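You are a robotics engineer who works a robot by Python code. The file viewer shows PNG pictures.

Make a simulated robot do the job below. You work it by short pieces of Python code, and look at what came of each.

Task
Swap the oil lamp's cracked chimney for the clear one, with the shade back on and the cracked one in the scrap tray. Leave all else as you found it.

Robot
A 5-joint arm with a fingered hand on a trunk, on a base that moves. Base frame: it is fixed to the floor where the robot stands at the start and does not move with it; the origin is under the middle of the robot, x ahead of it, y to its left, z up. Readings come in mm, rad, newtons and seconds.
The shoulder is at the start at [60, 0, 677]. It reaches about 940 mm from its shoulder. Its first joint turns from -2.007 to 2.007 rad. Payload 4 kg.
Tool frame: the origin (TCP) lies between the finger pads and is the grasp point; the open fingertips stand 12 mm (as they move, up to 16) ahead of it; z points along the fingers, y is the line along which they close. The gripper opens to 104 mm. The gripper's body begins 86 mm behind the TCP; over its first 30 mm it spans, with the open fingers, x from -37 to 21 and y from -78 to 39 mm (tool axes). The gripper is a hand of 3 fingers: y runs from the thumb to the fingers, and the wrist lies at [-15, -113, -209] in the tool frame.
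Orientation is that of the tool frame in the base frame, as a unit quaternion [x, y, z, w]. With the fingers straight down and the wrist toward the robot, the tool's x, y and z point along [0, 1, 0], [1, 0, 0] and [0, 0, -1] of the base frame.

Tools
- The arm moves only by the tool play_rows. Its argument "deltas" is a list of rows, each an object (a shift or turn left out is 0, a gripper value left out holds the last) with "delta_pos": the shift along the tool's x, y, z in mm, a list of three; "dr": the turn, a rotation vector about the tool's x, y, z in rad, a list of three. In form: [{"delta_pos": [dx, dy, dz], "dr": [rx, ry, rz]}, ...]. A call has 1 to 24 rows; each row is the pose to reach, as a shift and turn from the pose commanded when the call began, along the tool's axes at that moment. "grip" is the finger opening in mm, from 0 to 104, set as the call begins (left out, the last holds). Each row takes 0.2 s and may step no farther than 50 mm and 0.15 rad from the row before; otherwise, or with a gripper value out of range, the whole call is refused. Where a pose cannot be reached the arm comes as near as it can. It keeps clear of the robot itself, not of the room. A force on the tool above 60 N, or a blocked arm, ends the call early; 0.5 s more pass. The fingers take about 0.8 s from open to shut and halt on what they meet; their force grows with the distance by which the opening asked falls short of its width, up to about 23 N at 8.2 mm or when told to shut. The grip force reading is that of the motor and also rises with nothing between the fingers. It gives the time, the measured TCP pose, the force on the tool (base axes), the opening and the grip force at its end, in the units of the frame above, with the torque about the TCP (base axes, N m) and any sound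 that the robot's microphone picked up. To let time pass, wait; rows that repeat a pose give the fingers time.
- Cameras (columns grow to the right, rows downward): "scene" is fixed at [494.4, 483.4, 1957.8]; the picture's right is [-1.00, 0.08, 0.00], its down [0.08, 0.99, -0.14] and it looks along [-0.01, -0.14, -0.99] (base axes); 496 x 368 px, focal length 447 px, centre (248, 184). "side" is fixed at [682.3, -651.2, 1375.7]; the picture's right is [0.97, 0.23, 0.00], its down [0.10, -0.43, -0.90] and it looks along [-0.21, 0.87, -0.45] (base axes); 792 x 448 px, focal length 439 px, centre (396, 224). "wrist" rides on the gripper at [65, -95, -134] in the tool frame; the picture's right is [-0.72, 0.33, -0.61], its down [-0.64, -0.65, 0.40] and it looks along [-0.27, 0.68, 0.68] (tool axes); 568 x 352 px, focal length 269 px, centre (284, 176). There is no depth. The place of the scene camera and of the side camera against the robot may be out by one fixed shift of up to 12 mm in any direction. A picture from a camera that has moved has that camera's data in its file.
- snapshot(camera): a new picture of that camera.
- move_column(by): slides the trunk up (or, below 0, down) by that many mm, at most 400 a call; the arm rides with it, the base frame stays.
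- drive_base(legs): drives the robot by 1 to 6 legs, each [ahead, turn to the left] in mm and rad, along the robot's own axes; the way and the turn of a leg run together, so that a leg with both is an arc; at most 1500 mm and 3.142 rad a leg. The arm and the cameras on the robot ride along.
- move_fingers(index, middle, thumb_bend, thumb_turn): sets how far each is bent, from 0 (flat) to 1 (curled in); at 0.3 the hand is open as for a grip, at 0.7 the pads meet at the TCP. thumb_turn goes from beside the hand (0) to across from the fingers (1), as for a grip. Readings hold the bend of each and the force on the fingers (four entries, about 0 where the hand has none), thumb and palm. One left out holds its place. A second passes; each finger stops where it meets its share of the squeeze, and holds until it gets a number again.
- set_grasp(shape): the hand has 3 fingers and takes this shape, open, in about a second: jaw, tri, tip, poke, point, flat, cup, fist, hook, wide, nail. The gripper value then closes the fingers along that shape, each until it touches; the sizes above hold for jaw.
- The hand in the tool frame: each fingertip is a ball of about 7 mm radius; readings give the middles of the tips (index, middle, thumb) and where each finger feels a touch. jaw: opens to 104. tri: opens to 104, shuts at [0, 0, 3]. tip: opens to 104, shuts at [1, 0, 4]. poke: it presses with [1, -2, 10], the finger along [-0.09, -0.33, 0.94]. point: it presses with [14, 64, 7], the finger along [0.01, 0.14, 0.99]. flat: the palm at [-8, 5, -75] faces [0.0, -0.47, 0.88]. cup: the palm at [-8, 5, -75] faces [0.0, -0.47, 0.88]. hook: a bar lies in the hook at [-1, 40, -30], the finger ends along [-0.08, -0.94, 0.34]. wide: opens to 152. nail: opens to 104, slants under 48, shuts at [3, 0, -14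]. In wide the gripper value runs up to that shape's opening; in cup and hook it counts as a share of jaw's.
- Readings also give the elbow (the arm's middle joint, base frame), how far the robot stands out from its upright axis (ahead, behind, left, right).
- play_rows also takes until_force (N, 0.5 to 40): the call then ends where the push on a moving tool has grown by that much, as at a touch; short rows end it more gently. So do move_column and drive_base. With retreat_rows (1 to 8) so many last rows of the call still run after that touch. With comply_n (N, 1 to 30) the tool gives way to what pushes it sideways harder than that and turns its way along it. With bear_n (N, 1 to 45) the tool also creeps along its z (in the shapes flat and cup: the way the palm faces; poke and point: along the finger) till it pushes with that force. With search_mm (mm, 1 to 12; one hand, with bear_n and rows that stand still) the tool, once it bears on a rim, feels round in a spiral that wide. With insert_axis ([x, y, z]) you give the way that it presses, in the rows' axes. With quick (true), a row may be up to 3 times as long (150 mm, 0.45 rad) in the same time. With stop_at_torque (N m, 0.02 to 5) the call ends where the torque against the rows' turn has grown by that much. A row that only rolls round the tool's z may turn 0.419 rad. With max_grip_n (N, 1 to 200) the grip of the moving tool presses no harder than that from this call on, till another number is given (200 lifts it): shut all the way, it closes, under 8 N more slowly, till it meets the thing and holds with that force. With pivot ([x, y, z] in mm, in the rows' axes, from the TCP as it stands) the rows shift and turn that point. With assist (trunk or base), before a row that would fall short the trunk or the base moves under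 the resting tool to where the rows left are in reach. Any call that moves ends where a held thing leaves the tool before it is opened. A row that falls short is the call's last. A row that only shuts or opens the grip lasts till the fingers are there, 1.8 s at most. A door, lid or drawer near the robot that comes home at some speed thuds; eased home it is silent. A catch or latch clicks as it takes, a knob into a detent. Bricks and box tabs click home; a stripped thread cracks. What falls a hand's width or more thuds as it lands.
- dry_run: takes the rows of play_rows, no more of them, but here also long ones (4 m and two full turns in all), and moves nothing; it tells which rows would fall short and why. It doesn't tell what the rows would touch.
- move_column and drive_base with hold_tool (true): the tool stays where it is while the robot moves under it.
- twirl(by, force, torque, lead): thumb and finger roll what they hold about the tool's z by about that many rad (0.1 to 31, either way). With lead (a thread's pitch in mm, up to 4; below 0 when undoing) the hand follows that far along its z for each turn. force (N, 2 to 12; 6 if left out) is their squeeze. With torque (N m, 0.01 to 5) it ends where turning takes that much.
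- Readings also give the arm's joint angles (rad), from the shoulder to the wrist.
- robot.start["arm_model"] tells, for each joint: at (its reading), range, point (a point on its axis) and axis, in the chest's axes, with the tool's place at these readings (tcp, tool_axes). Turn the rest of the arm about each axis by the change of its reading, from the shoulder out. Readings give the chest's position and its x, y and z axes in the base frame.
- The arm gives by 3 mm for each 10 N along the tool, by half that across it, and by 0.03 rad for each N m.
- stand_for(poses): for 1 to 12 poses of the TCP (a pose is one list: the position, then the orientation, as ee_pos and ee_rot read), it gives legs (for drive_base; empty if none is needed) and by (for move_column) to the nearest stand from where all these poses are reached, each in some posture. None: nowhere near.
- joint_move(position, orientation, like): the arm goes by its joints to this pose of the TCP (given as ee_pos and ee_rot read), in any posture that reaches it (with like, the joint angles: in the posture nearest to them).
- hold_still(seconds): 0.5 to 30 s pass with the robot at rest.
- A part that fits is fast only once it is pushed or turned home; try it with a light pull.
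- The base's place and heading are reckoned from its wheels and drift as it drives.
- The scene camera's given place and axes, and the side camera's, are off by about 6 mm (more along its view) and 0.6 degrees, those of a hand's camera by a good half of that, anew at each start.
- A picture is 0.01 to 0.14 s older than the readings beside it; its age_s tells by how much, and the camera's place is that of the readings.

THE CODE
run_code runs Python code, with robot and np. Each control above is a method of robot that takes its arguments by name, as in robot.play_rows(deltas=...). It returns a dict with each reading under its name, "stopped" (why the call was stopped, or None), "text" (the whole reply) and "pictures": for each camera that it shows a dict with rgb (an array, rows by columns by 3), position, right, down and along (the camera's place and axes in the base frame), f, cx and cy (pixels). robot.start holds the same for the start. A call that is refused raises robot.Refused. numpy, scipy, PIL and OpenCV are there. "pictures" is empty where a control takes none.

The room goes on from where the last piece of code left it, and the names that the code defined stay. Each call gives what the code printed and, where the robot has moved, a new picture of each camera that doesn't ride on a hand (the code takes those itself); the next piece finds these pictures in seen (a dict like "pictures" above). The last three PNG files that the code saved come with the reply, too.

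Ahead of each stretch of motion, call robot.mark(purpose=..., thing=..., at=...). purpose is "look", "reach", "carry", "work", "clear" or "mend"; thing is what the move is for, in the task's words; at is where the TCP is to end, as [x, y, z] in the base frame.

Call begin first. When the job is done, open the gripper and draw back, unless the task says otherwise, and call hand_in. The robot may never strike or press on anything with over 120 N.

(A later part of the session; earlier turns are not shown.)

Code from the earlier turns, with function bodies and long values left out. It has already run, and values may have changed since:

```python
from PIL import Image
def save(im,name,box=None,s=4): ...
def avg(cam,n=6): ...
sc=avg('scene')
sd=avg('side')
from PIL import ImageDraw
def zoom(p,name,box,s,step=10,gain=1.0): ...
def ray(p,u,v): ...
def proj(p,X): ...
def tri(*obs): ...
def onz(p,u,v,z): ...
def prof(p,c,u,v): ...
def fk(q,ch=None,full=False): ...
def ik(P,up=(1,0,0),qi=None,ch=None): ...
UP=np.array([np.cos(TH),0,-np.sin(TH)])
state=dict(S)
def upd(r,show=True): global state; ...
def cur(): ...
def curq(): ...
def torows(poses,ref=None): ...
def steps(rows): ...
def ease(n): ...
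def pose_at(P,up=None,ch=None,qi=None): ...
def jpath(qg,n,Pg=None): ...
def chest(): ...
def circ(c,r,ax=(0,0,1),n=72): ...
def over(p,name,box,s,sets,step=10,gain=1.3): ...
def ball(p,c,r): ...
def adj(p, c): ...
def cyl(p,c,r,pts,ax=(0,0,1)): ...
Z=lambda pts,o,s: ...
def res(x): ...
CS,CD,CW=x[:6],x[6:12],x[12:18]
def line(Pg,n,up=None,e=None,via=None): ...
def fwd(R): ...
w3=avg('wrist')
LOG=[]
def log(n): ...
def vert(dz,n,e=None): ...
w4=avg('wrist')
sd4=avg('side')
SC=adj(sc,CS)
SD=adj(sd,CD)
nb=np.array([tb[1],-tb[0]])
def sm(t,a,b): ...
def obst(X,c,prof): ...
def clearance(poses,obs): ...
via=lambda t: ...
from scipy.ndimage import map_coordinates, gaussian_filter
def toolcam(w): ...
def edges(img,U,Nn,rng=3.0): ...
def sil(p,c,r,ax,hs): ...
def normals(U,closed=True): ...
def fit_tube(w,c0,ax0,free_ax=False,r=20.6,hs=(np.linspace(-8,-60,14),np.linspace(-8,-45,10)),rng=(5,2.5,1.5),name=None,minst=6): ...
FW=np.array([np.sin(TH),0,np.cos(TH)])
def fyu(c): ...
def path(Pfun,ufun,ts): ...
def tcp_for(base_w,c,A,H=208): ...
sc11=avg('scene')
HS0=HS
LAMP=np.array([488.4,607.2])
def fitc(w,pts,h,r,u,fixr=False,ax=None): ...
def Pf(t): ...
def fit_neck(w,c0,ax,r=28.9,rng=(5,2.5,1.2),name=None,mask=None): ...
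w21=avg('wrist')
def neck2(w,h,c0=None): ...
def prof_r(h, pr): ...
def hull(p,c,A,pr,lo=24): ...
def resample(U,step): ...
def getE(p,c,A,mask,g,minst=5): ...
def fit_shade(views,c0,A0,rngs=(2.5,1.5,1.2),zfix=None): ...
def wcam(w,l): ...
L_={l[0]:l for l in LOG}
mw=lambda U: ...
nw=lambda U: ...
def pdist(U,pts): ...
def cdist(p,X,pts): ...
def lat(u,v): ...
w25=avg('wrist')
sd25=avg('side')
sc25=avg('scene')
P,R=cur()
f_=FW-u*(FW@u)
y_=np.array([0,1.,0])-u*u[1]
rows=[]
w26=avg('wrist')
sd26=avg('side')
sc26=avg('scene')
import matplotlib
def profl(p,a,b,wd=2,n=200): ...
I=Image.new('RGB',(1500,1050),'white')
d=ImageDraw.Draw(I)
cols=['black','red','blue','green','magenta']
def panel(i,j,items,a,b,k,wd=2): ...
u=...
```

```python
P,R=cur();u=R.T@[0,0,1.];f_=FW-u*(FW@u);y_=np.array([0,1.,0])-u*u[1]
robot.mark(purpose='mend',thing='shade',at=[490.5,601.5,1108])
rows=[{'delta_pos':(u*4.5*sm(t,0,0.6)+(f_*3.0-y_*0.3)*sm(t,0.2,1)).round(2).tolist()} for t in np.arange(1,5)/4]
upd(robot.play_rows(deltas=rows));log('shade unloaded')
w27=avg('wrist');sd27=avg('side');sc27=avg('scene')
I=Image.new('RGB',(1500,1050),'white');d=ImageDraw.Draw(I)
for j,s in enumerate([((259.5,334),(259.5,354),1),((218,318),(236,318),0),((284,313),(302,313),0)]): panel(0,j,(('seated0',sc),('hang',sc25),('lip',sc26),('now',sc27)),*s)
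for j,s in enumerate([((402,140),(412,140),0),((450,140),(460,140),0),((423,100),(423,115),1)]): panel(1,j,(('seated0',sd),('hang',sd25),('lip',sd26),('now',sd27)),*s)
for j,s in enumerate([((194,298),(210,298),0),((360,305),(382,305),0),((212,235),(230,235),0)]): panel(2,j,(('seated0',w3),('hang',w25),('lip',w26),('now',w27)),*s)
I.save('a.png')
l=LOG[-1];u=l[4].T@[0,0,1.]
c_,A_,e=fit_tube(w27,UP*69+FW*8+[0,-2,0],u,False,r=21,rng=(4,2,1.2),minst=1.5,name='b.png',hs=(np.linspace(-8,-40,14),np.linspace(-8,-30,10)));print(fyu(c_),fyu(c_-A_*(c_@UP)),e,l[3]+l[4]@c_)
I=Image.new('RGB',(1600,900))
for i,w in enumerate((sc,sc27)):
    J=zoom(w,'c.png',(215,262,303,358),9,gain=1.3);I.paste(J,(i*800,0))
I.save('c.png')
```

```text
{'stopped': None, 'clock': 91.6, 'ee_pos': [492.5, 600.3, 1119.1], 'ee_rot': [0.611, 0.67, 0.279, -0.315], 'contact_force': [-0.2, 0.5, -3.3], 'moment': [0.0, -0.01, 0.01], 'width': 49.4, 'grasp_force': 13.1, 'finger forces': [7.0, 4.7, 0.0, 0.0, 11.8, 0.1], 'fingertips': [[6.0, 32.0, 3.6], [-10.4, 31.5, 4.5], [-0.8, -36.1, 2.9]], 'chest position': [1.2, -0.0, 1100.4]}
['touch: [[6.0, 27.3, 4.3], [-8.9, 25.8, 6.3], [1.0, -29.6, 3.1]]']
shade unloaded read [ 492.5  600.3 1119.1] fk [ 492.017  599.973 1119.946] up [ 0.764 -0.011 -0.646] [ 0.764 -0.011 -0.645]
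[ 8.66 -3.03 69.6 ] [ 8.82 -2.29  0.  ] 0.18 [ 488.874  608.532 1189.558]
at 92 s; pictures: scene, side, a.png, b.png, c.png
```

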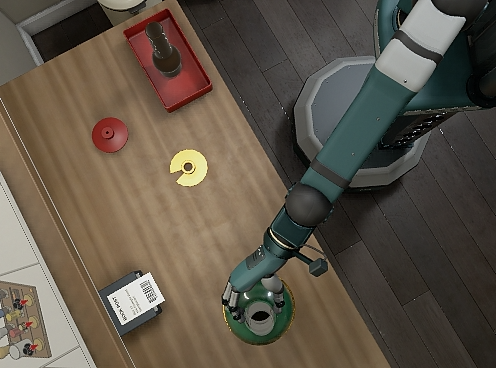

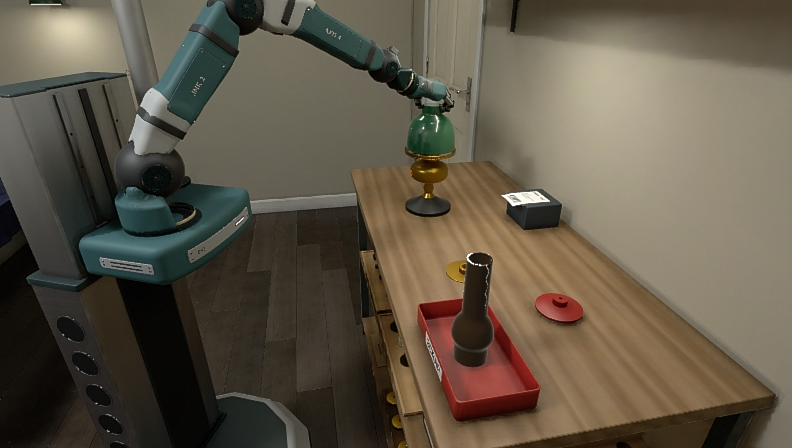

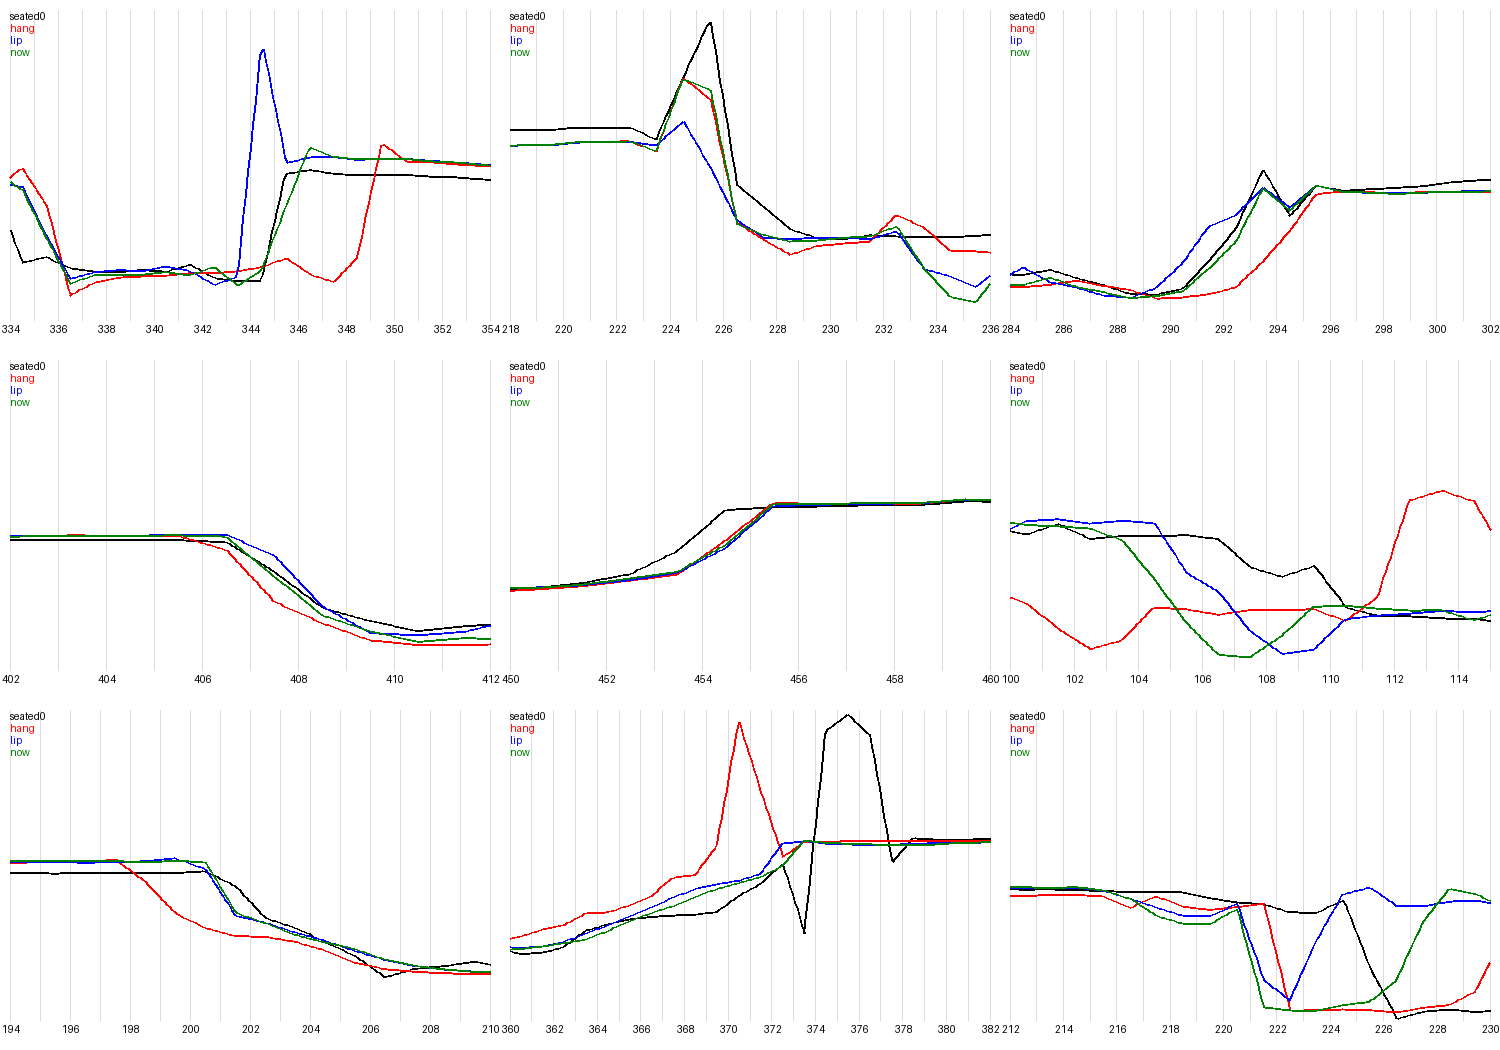

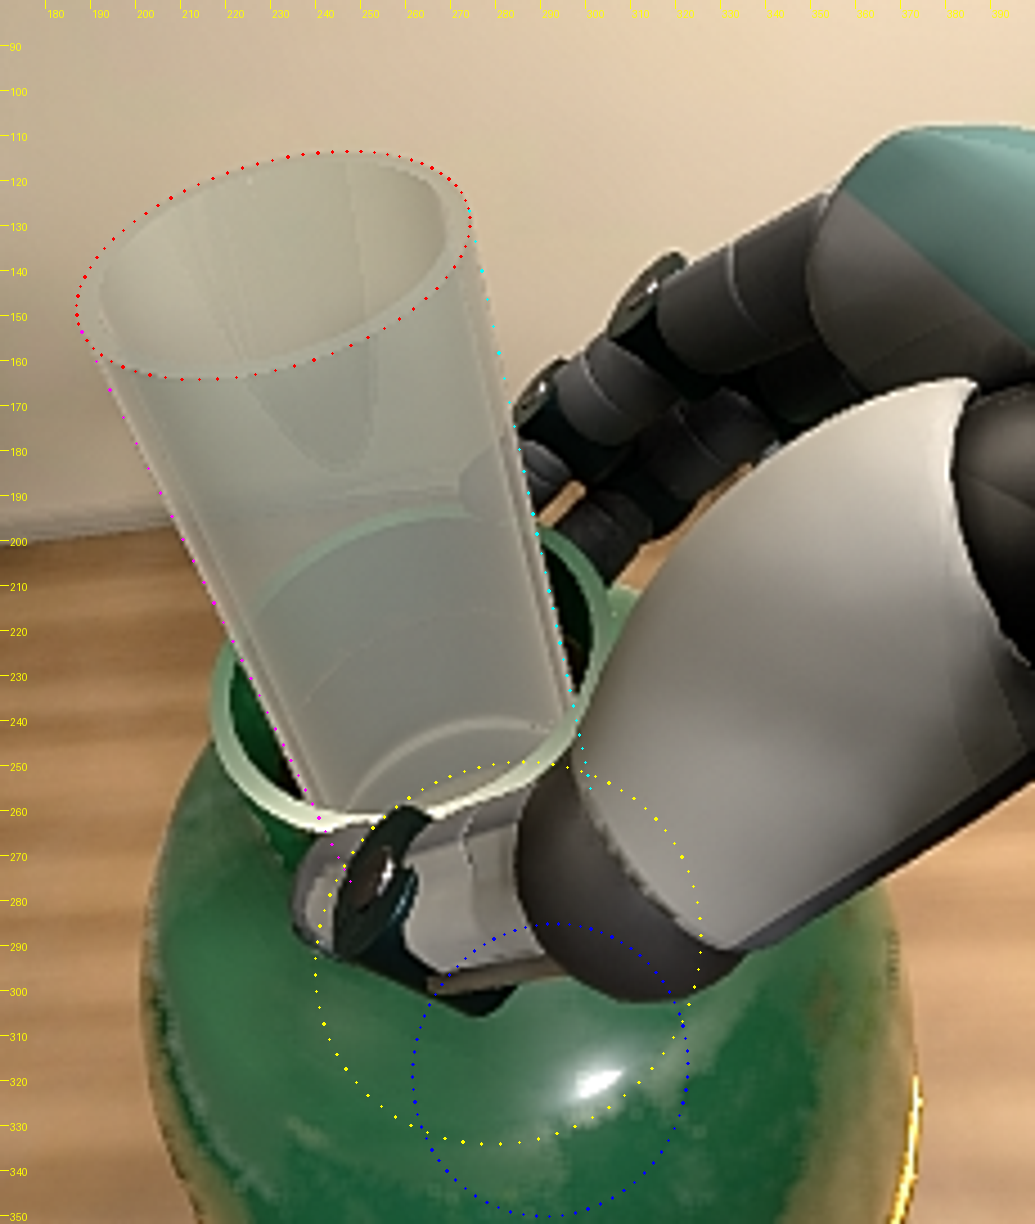

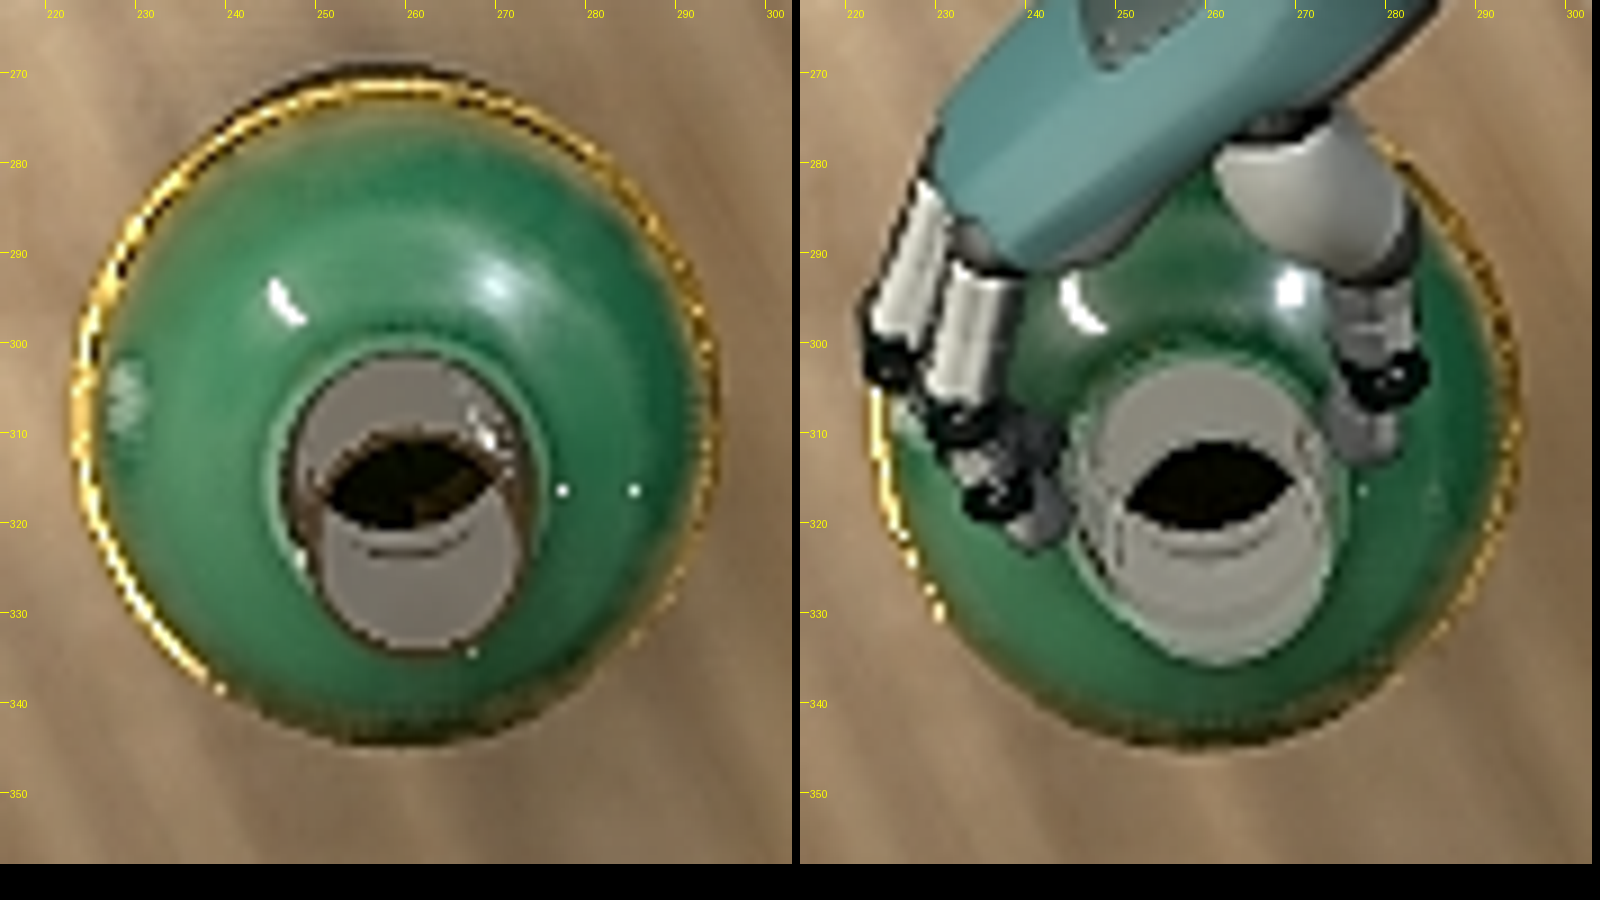

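```python
P,R=cur();u=R.T@[0,0,1.];f_=FW-u*(FW@u);y_=np.array([0,1.,0])-u*u[1]
S_=f_*2.3-y_*0.9
rows=[{'delta_pos':(S_*min(1,(k+1)/1.5)-u*dz).round(2).tolist()} for k,dz in enumerate([0,0.5,2,4,6,8,10,12,14,16,18])]
upd(robot.play_rows(deltas=rows,until_force=4.0));log('shade seated 2')
w28=avg('wrist');sd28=avg('side');sc28=avg('scene')
I=Image.new('RGB',(1600,1100))
for i,w in enumerate((w3,w28)):
    J=zoom(w,'a.png',(185,80,385,352),4,gain=1.5);I.paste(J,(i*800,0))
I.save('a.png')
I=Image.new('RGB',(1440,960))
for i,w in enumerate((sd,sd28)):
    J=zoom(w,'b.png',(400,90,460,170),12,gain=1.3);I.paste(J,(i*720,0))
I.save('b.png')
I=Image.new('RGB',(1600,900))
for i,w in enumerate((sc,sc28)):
    J=zoom(w,'c.png',(215,262,303,358),9,gain=1.3);I.paste(J,(i*800,0))
I.save('c.png')
```

```text
{'stopped': "stopped in row 10: the force on the tool changed by as much as was asked; the commanded pose now lies on the row's line, as far along as the tool got", 'clock': 94.1, 'ee_pos': [492.6, 600.9, 1109.0], 'ee_rot': [0.61, 0.671, 0.28, -0.316], 'contact_force': [-0.2, -0.9, -1.2], 'moment': [0.02, 0.0, 0.05], 'width': 49.4, 'grasp_force': 13.1, 'finger forces': [7.2, 4.6, 0.0, 0.0, 12.3, 0.0], 'fingertips': [[6.0, 32.0, 3.6], [-11.0, 30.2, 3.8], [-0.8, -36.1, 2.9]], 'chest position': [1.0, -0.4, 1100.3]}
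['touch: [[7.0, 27.7, 5.4], [-9.0, 26.2, 6.1], [1.7, -29.0, 3.5]]', "stopped in row 10: the force on the tool changed by as much as was asked; the commanded pose now lies on the row's line, as far along as the tool got"]
shade seated 2 read [ 492.6  600.9 1109. ] fk [ 491.184  601.298 1108.729] up [ 0.765 -0.01  -0.644] [ 0.765 -0.009 -0.643]
at 94 s; pictures: scene, side, a.png, b.png, c.png
```

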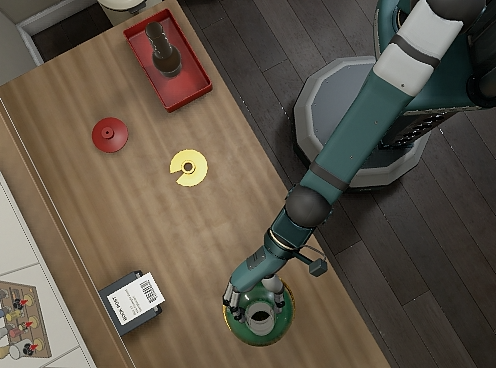

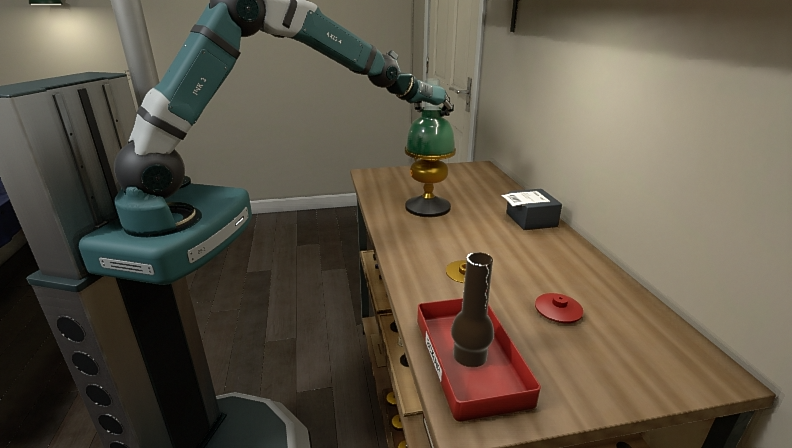

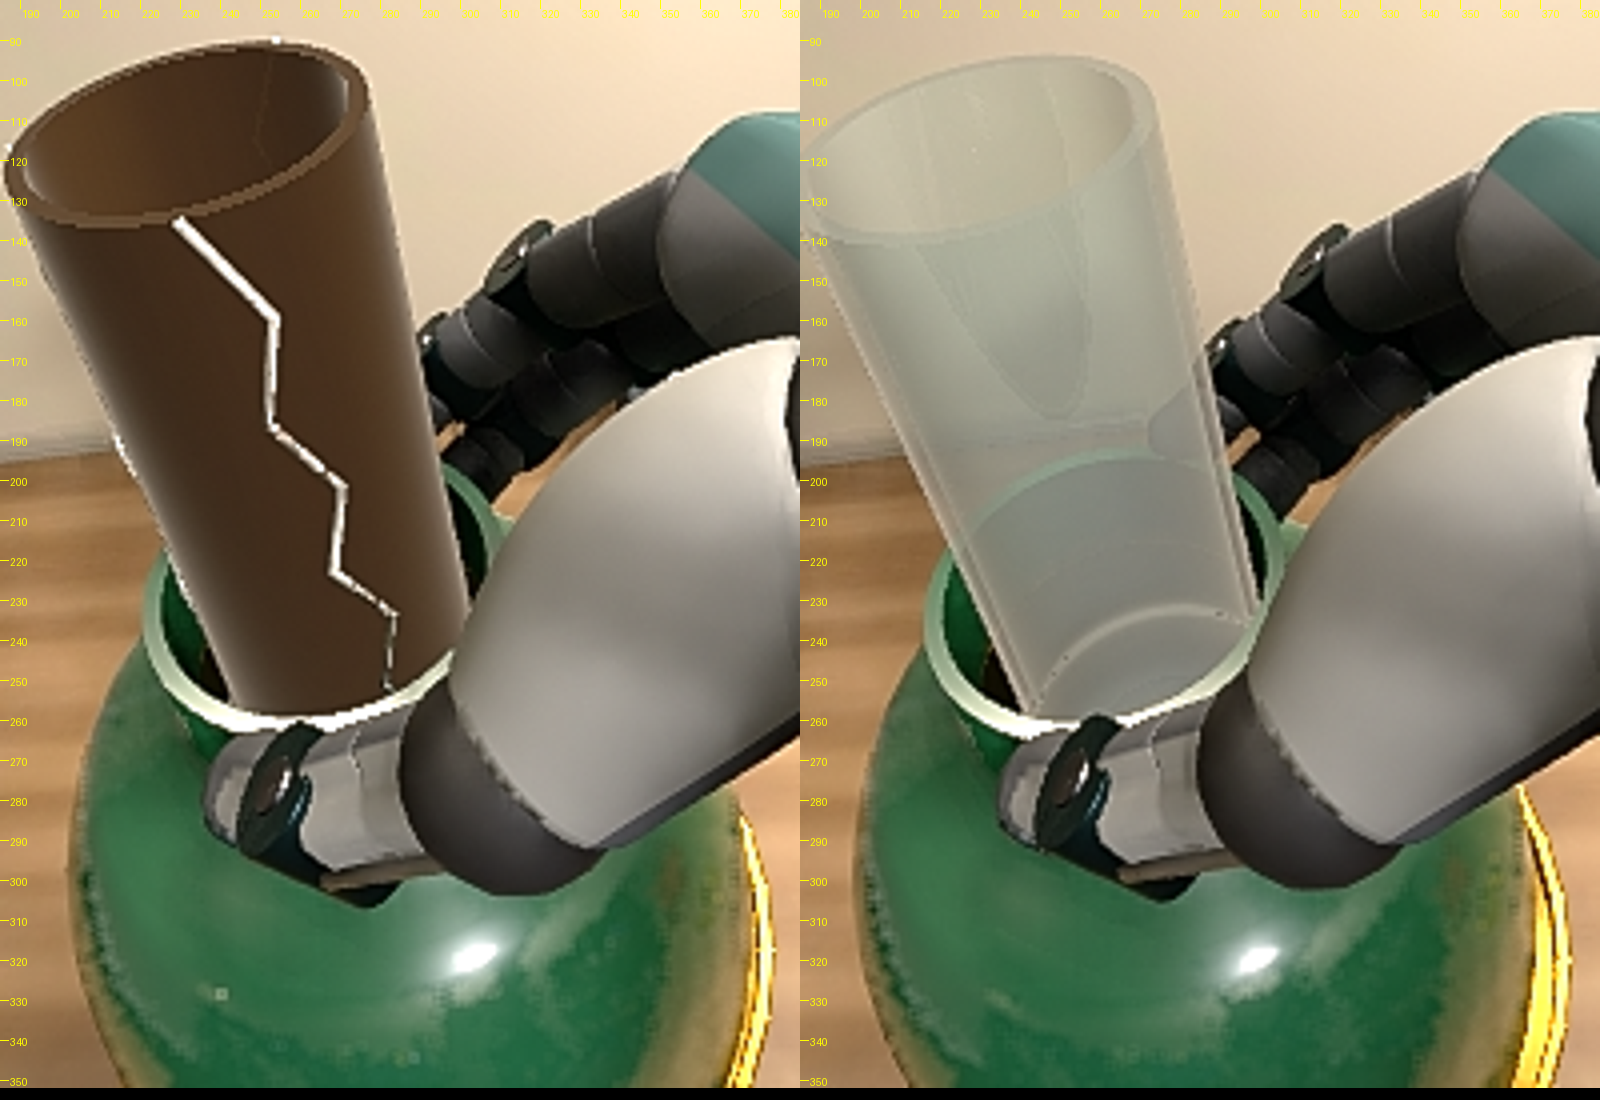

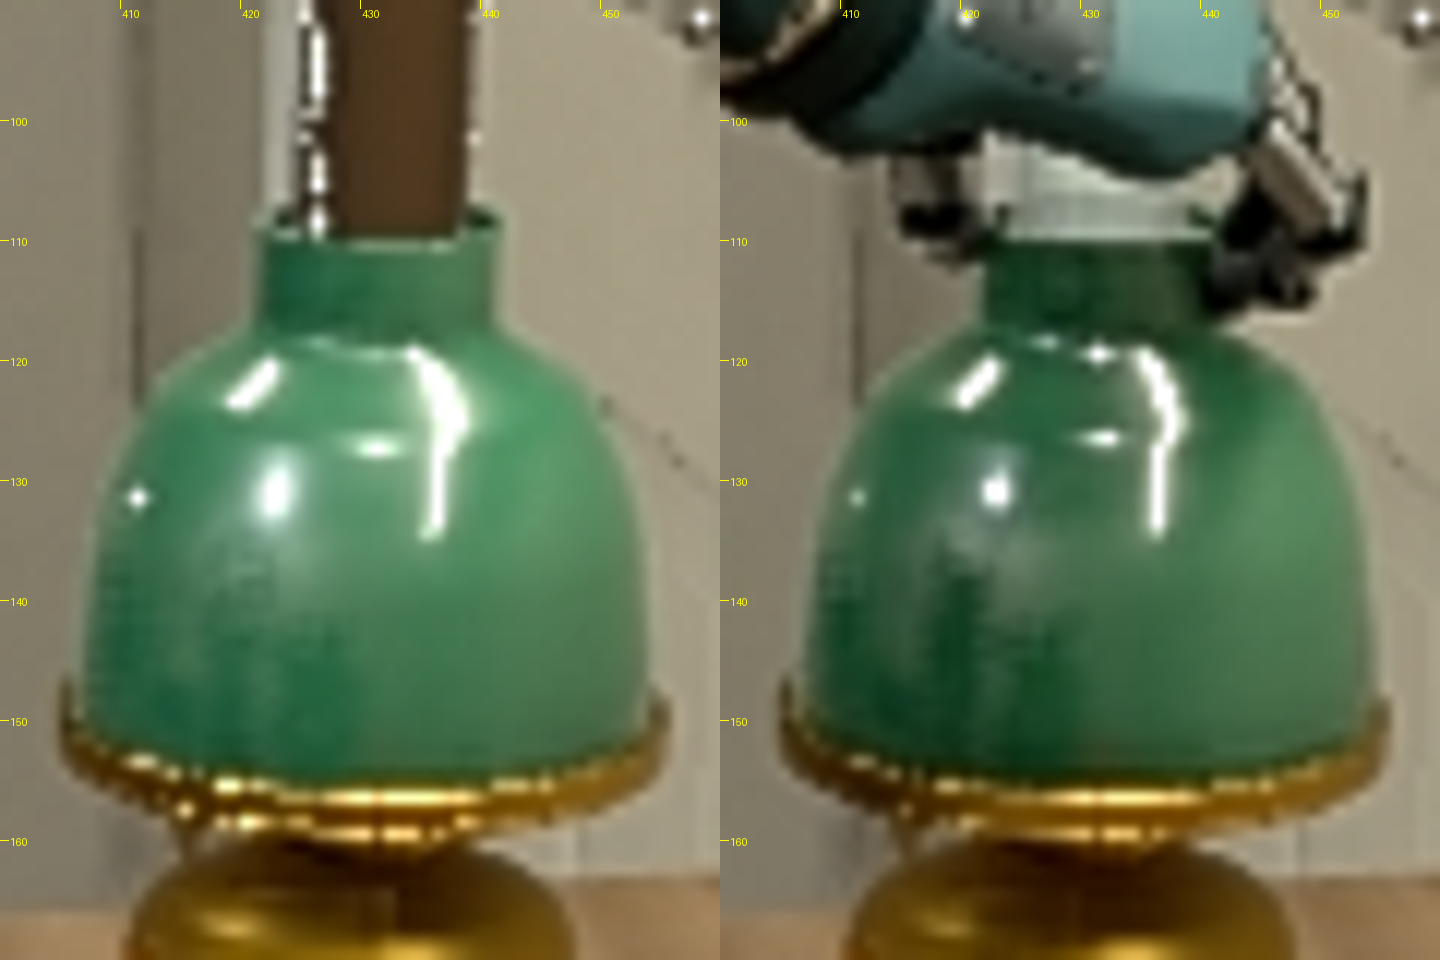

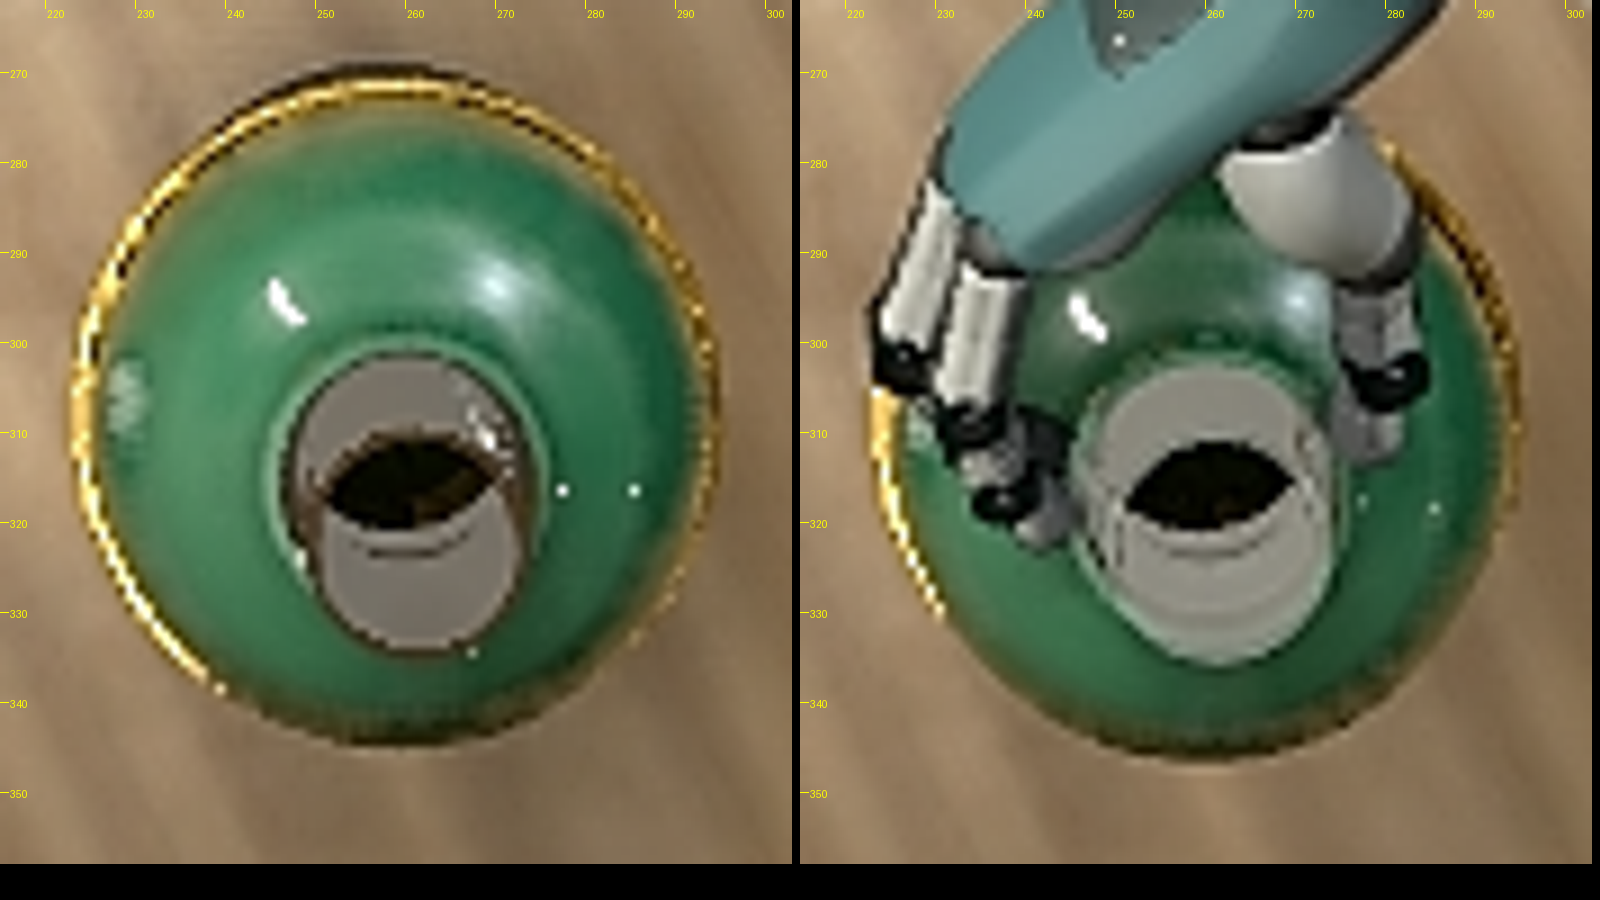

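```python
robot.mark(purpose='clear',thing='shade',at=cur()[0].tolist())
upd(robot.play_rows(deltas=[{'delta_pos':[0,0,0]}],grip=100));log('released shade')
w29=avg('wrist')
p0,r0=cur();u0=r0.T@[0,0,1.];f0=fwd(r0)
Pg=p0-150*f0+np.array([-70,-20,110]);n=12
poses=path(lambda t:p0-150*f0*sm(t,0,1)+np.array([-70,-20,0])*sm(t,0.4,1)+[0,0,110*sm(t,0,0.9)],lambda t:u0,np.arange(1,n+1)/n);rows=torows(poses);print(steps(rows))
HS=HS0;cl=clearance([cur()]+poses,[(LAMP,[(1000,77),(1060,69),(1082,50),(1113,29.5),(1191,21)])]);print(cl)
t=robot.dry_run(deltas=rows)['text'];print(t)
if state['width']>85 and 'every row is in reach' in t:
    robot.mark(purpose='clear',thing='oil lamp',at=Pg.tolist())
    upd(robot.play_rows(deltas=rows))
    sdF=avg('side');scF=avg('scene');wF=avg('wrist')
    I=Image.new('RGB',(1400,1200))
    for i,w in enumerate((sd,sdF)):
        J=zoom(w,'a.png',(388,70,475,220),8,gain=1.3);I.paste(J,(i*700,0))
    I.save('a.png')
    I=Image.new('RGB',(1600,900))
    for i,w in enumerate((sc,scF)):
        J=zoom(w,'b.png',(215,262,303,358),9,gain=1.3);I.paste(J,(i*800,0))
    I.save('b.png')
    zoom(wF,'c.png',(0,0,568,352),2.4,step=20,gain=1.2)
```

```text
{'stopped': None, 'clock': 95.5, 'ee_pos': [490.7, 602.5, 1108.1], 'ee_rot': [0.61, 0.671, 0.28, -0.316], 'contact_force': [-0.7, -0.2, -0.8], 'moment': [0.02, -0.04, 0.04], 'width': 101.4, 'grasp_force': 0.0, 'finger forces': [0.0, 0.0, 0.0, 0.0, 0.0, 0.0], 'fingertips': [[5.4, 57.1, 3.2], [-11.0, 56.8, 4.1], [0.0, -58.0, 1.9]], 'chest position': [0.9, -0.4, 1100.4]}
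['mean force: [0.06, -0.58, -0.09]']
released shade read [ 490.7  602.5 1108.1] fk [ 492.035  602.37  1109.323] up [ 0.765 -0.01  -0.644] [ 0.767 -0.009 -0.641]
(np.float64(28.3), np.float64(0.019))
[[  9.  12.  18.  25.  38.  48.  65.  81.  97. 114. 128. 138. 141.]]
every row is in reach
fingertips at the last pose, as now bent (base frame): [[494.0, 438.0, 1220.0], [494.0, 428.0, 1206.0], [379.0, 435.0, 1217.0]]
{'stopped': None, 'clock': 99.0, 'ee_pos': [435.9, 431.6, 1217.3], 'ee_rot': [0.645, 0.635, 0.299, -0.301], 'contact_force': [0.3, -0.3, 0.3], 'moment': [0.01, -0.01, -0.03], 'width': 101.1, 'grasp_force': 0.0, 'finger forces': [0.0, 0.1, 0.0, 0.1, 0.0, 0.0], 'fingertips': [[5.4, 57.1, 3.2], [-11.0, 56.8, 4.1], [0.0, -58.0, 1.9]], 'chest position': [0.9, -0.4, 1100.4]}
[]
at 99 s; pictures: scene, side, a.png, b.png, c.png
```

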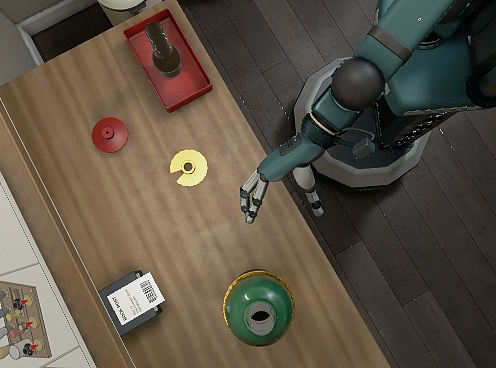

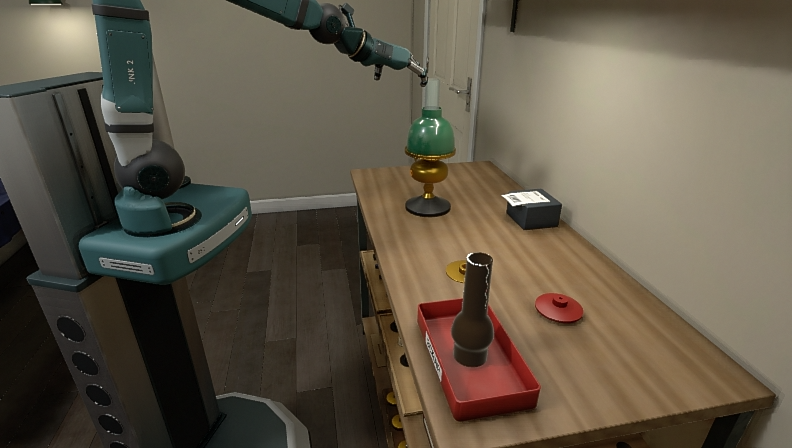

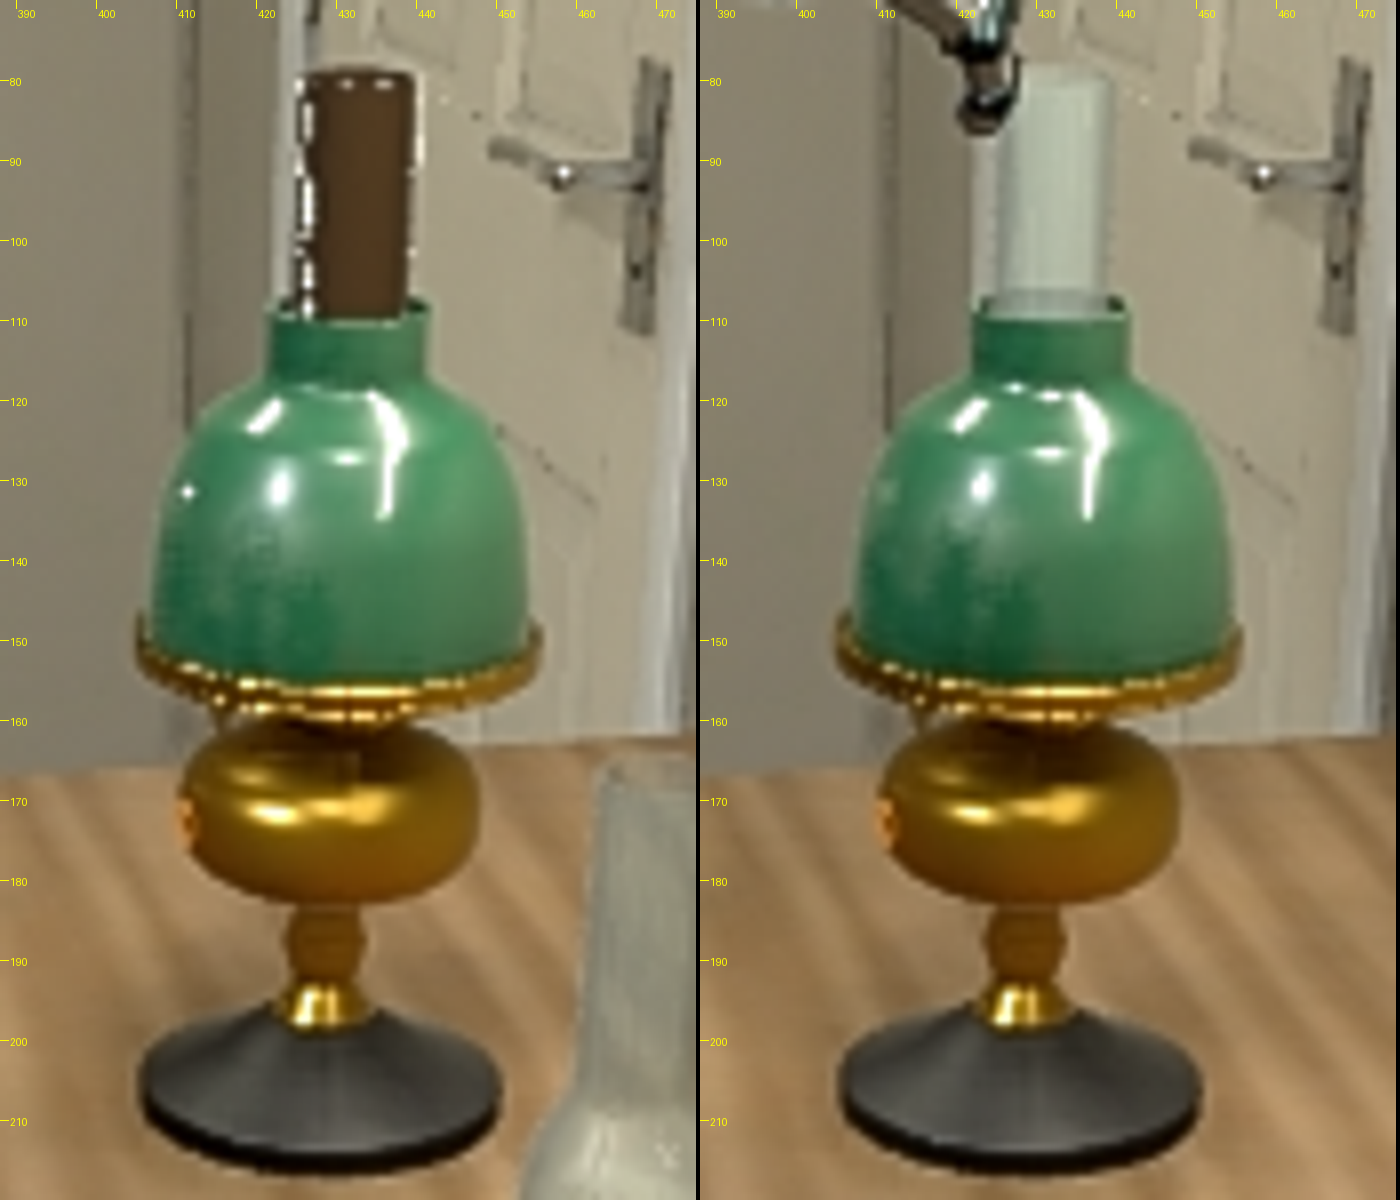

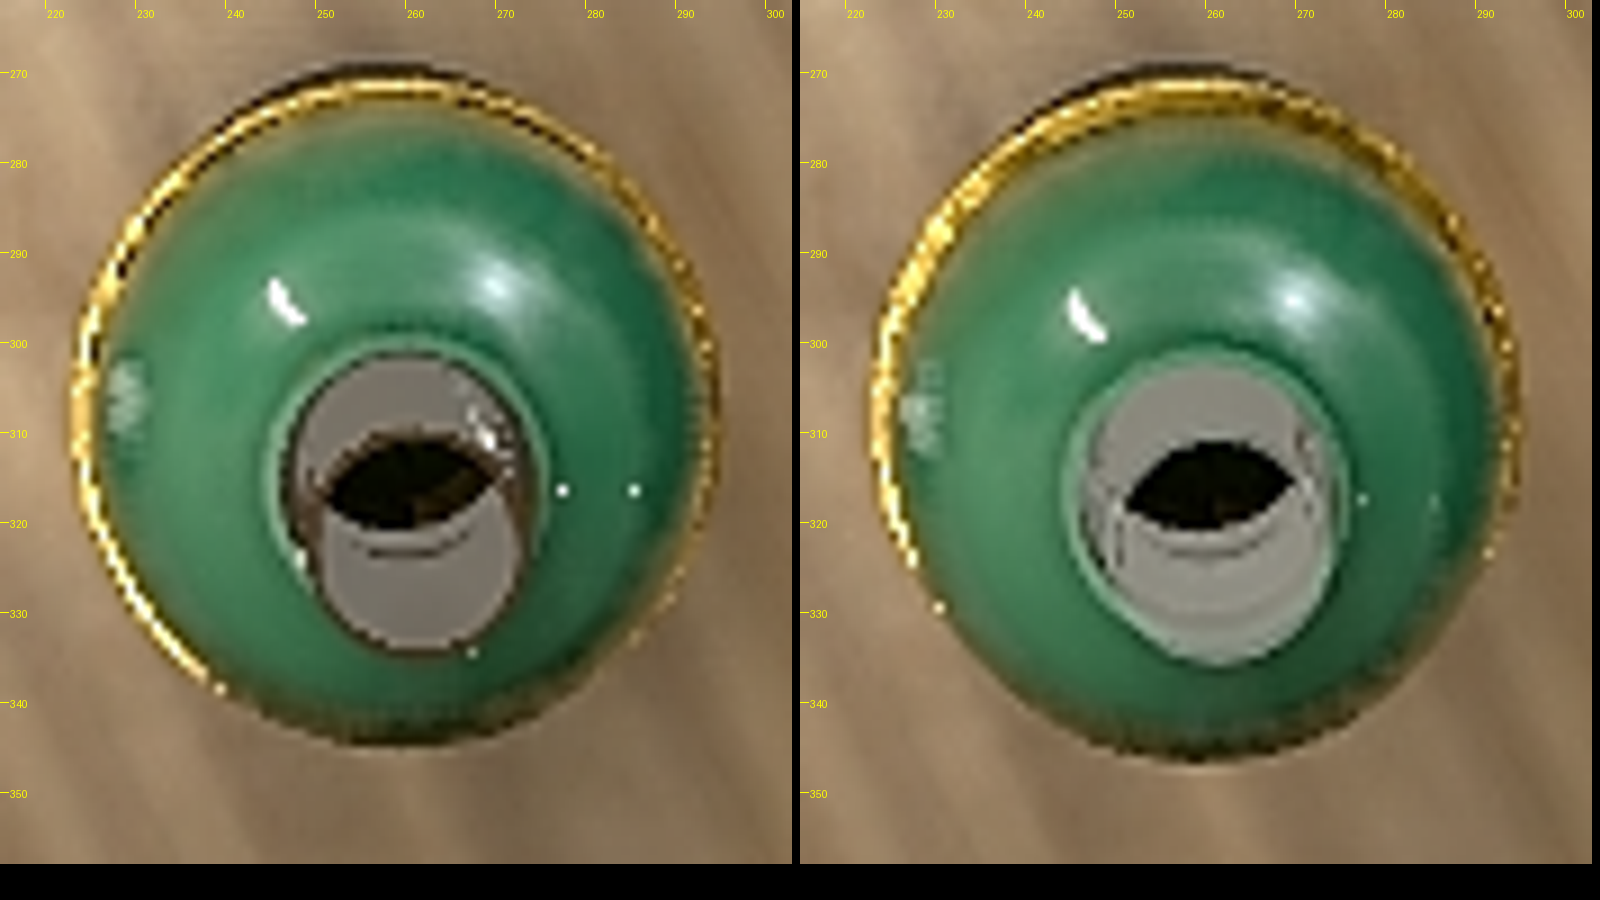

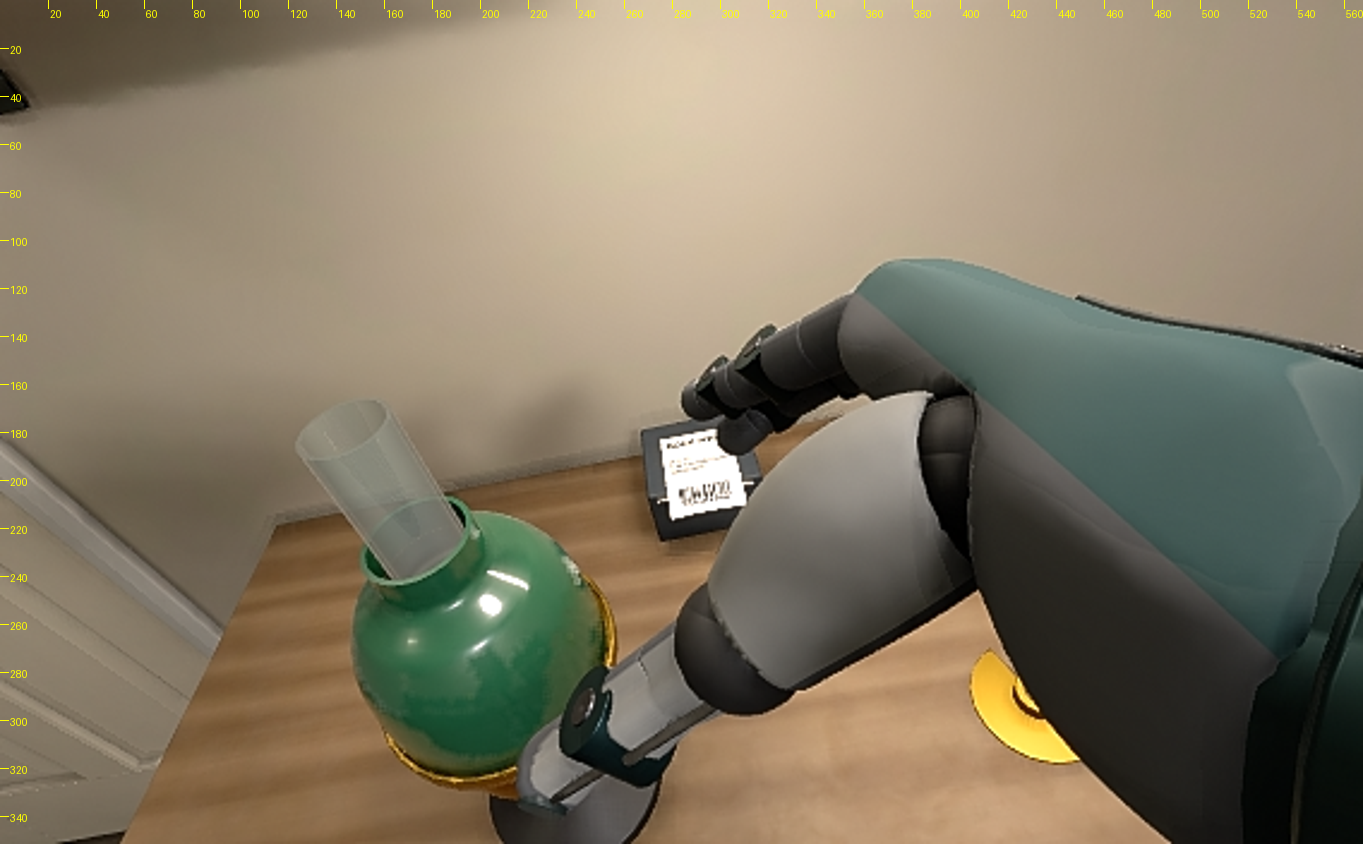

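```python
I=Image.new('RGB',(1500,1110))
for i,w in enumerate((sc,scF)):
    J=zoom(w,'a.png',(70,0,320,368),3,step=20,gain=1.2);I.paste(J,(i*750,0))
I.save('a.png')
# straighten the tray's front wall
a=adj(sdF,CD);p1=np.array([561.6,60.9]);p2=tri((SC,167.5,9),(SD,457,402.5))[0][:2]
s=np.linspace(0,1,1000);z=np.linspace(842,795,190)
X=np.stack([np.broadcast_to(p1[0]+(p2[0]-p1[0])*s,(190,1000)),np.broadcast_to(p1[1]+(p2[1]-p1[1])*s,(190,1000)),np.broadcast_to(z[:,None],(190,1000))],-1)-np.r_[nb*2,0]
U=proj(a,X);im=np.stack([map_coordinates(sdF['rgb'][...,c],[U[...,1]-.5,U[...,0]-.5],order=3) for c in range(3)],-1)
Image.fromarray(np.clip(im*1.2,0,255).astype(np.uint8)).save('b.png')
```

```text
at 99 s; pictures: a.png, b.png
```

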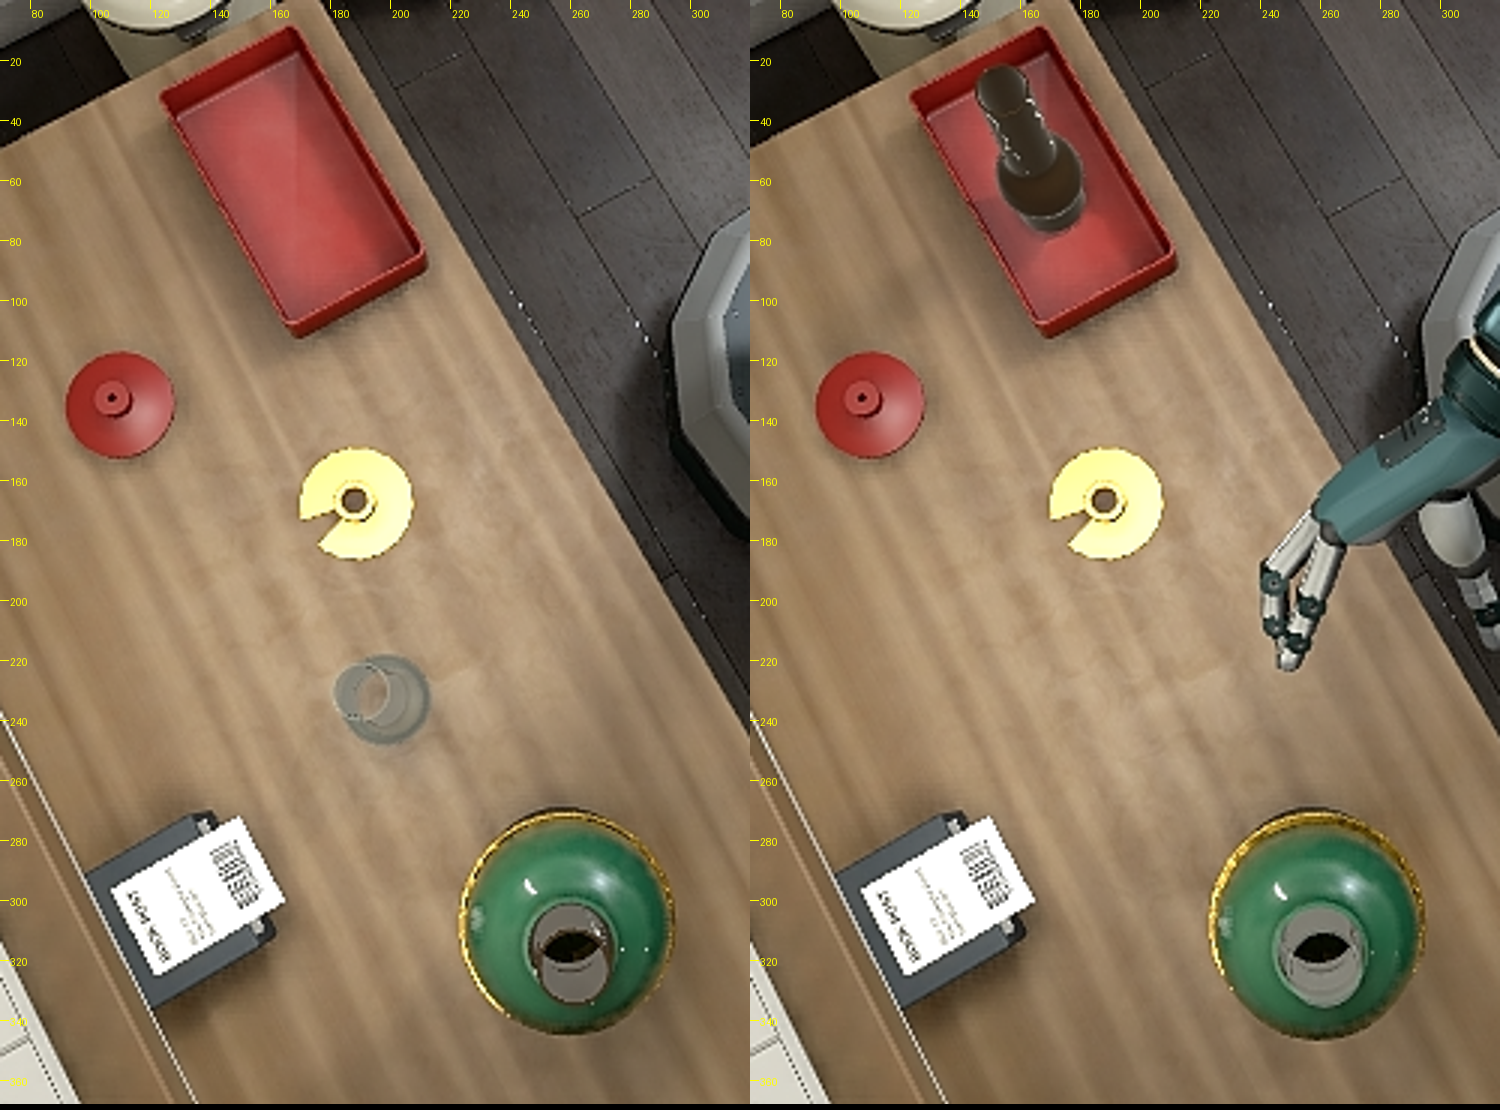

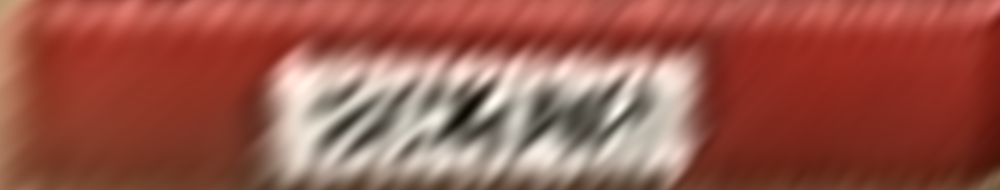

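Request:
hand_in()

```text
Handed in.
```

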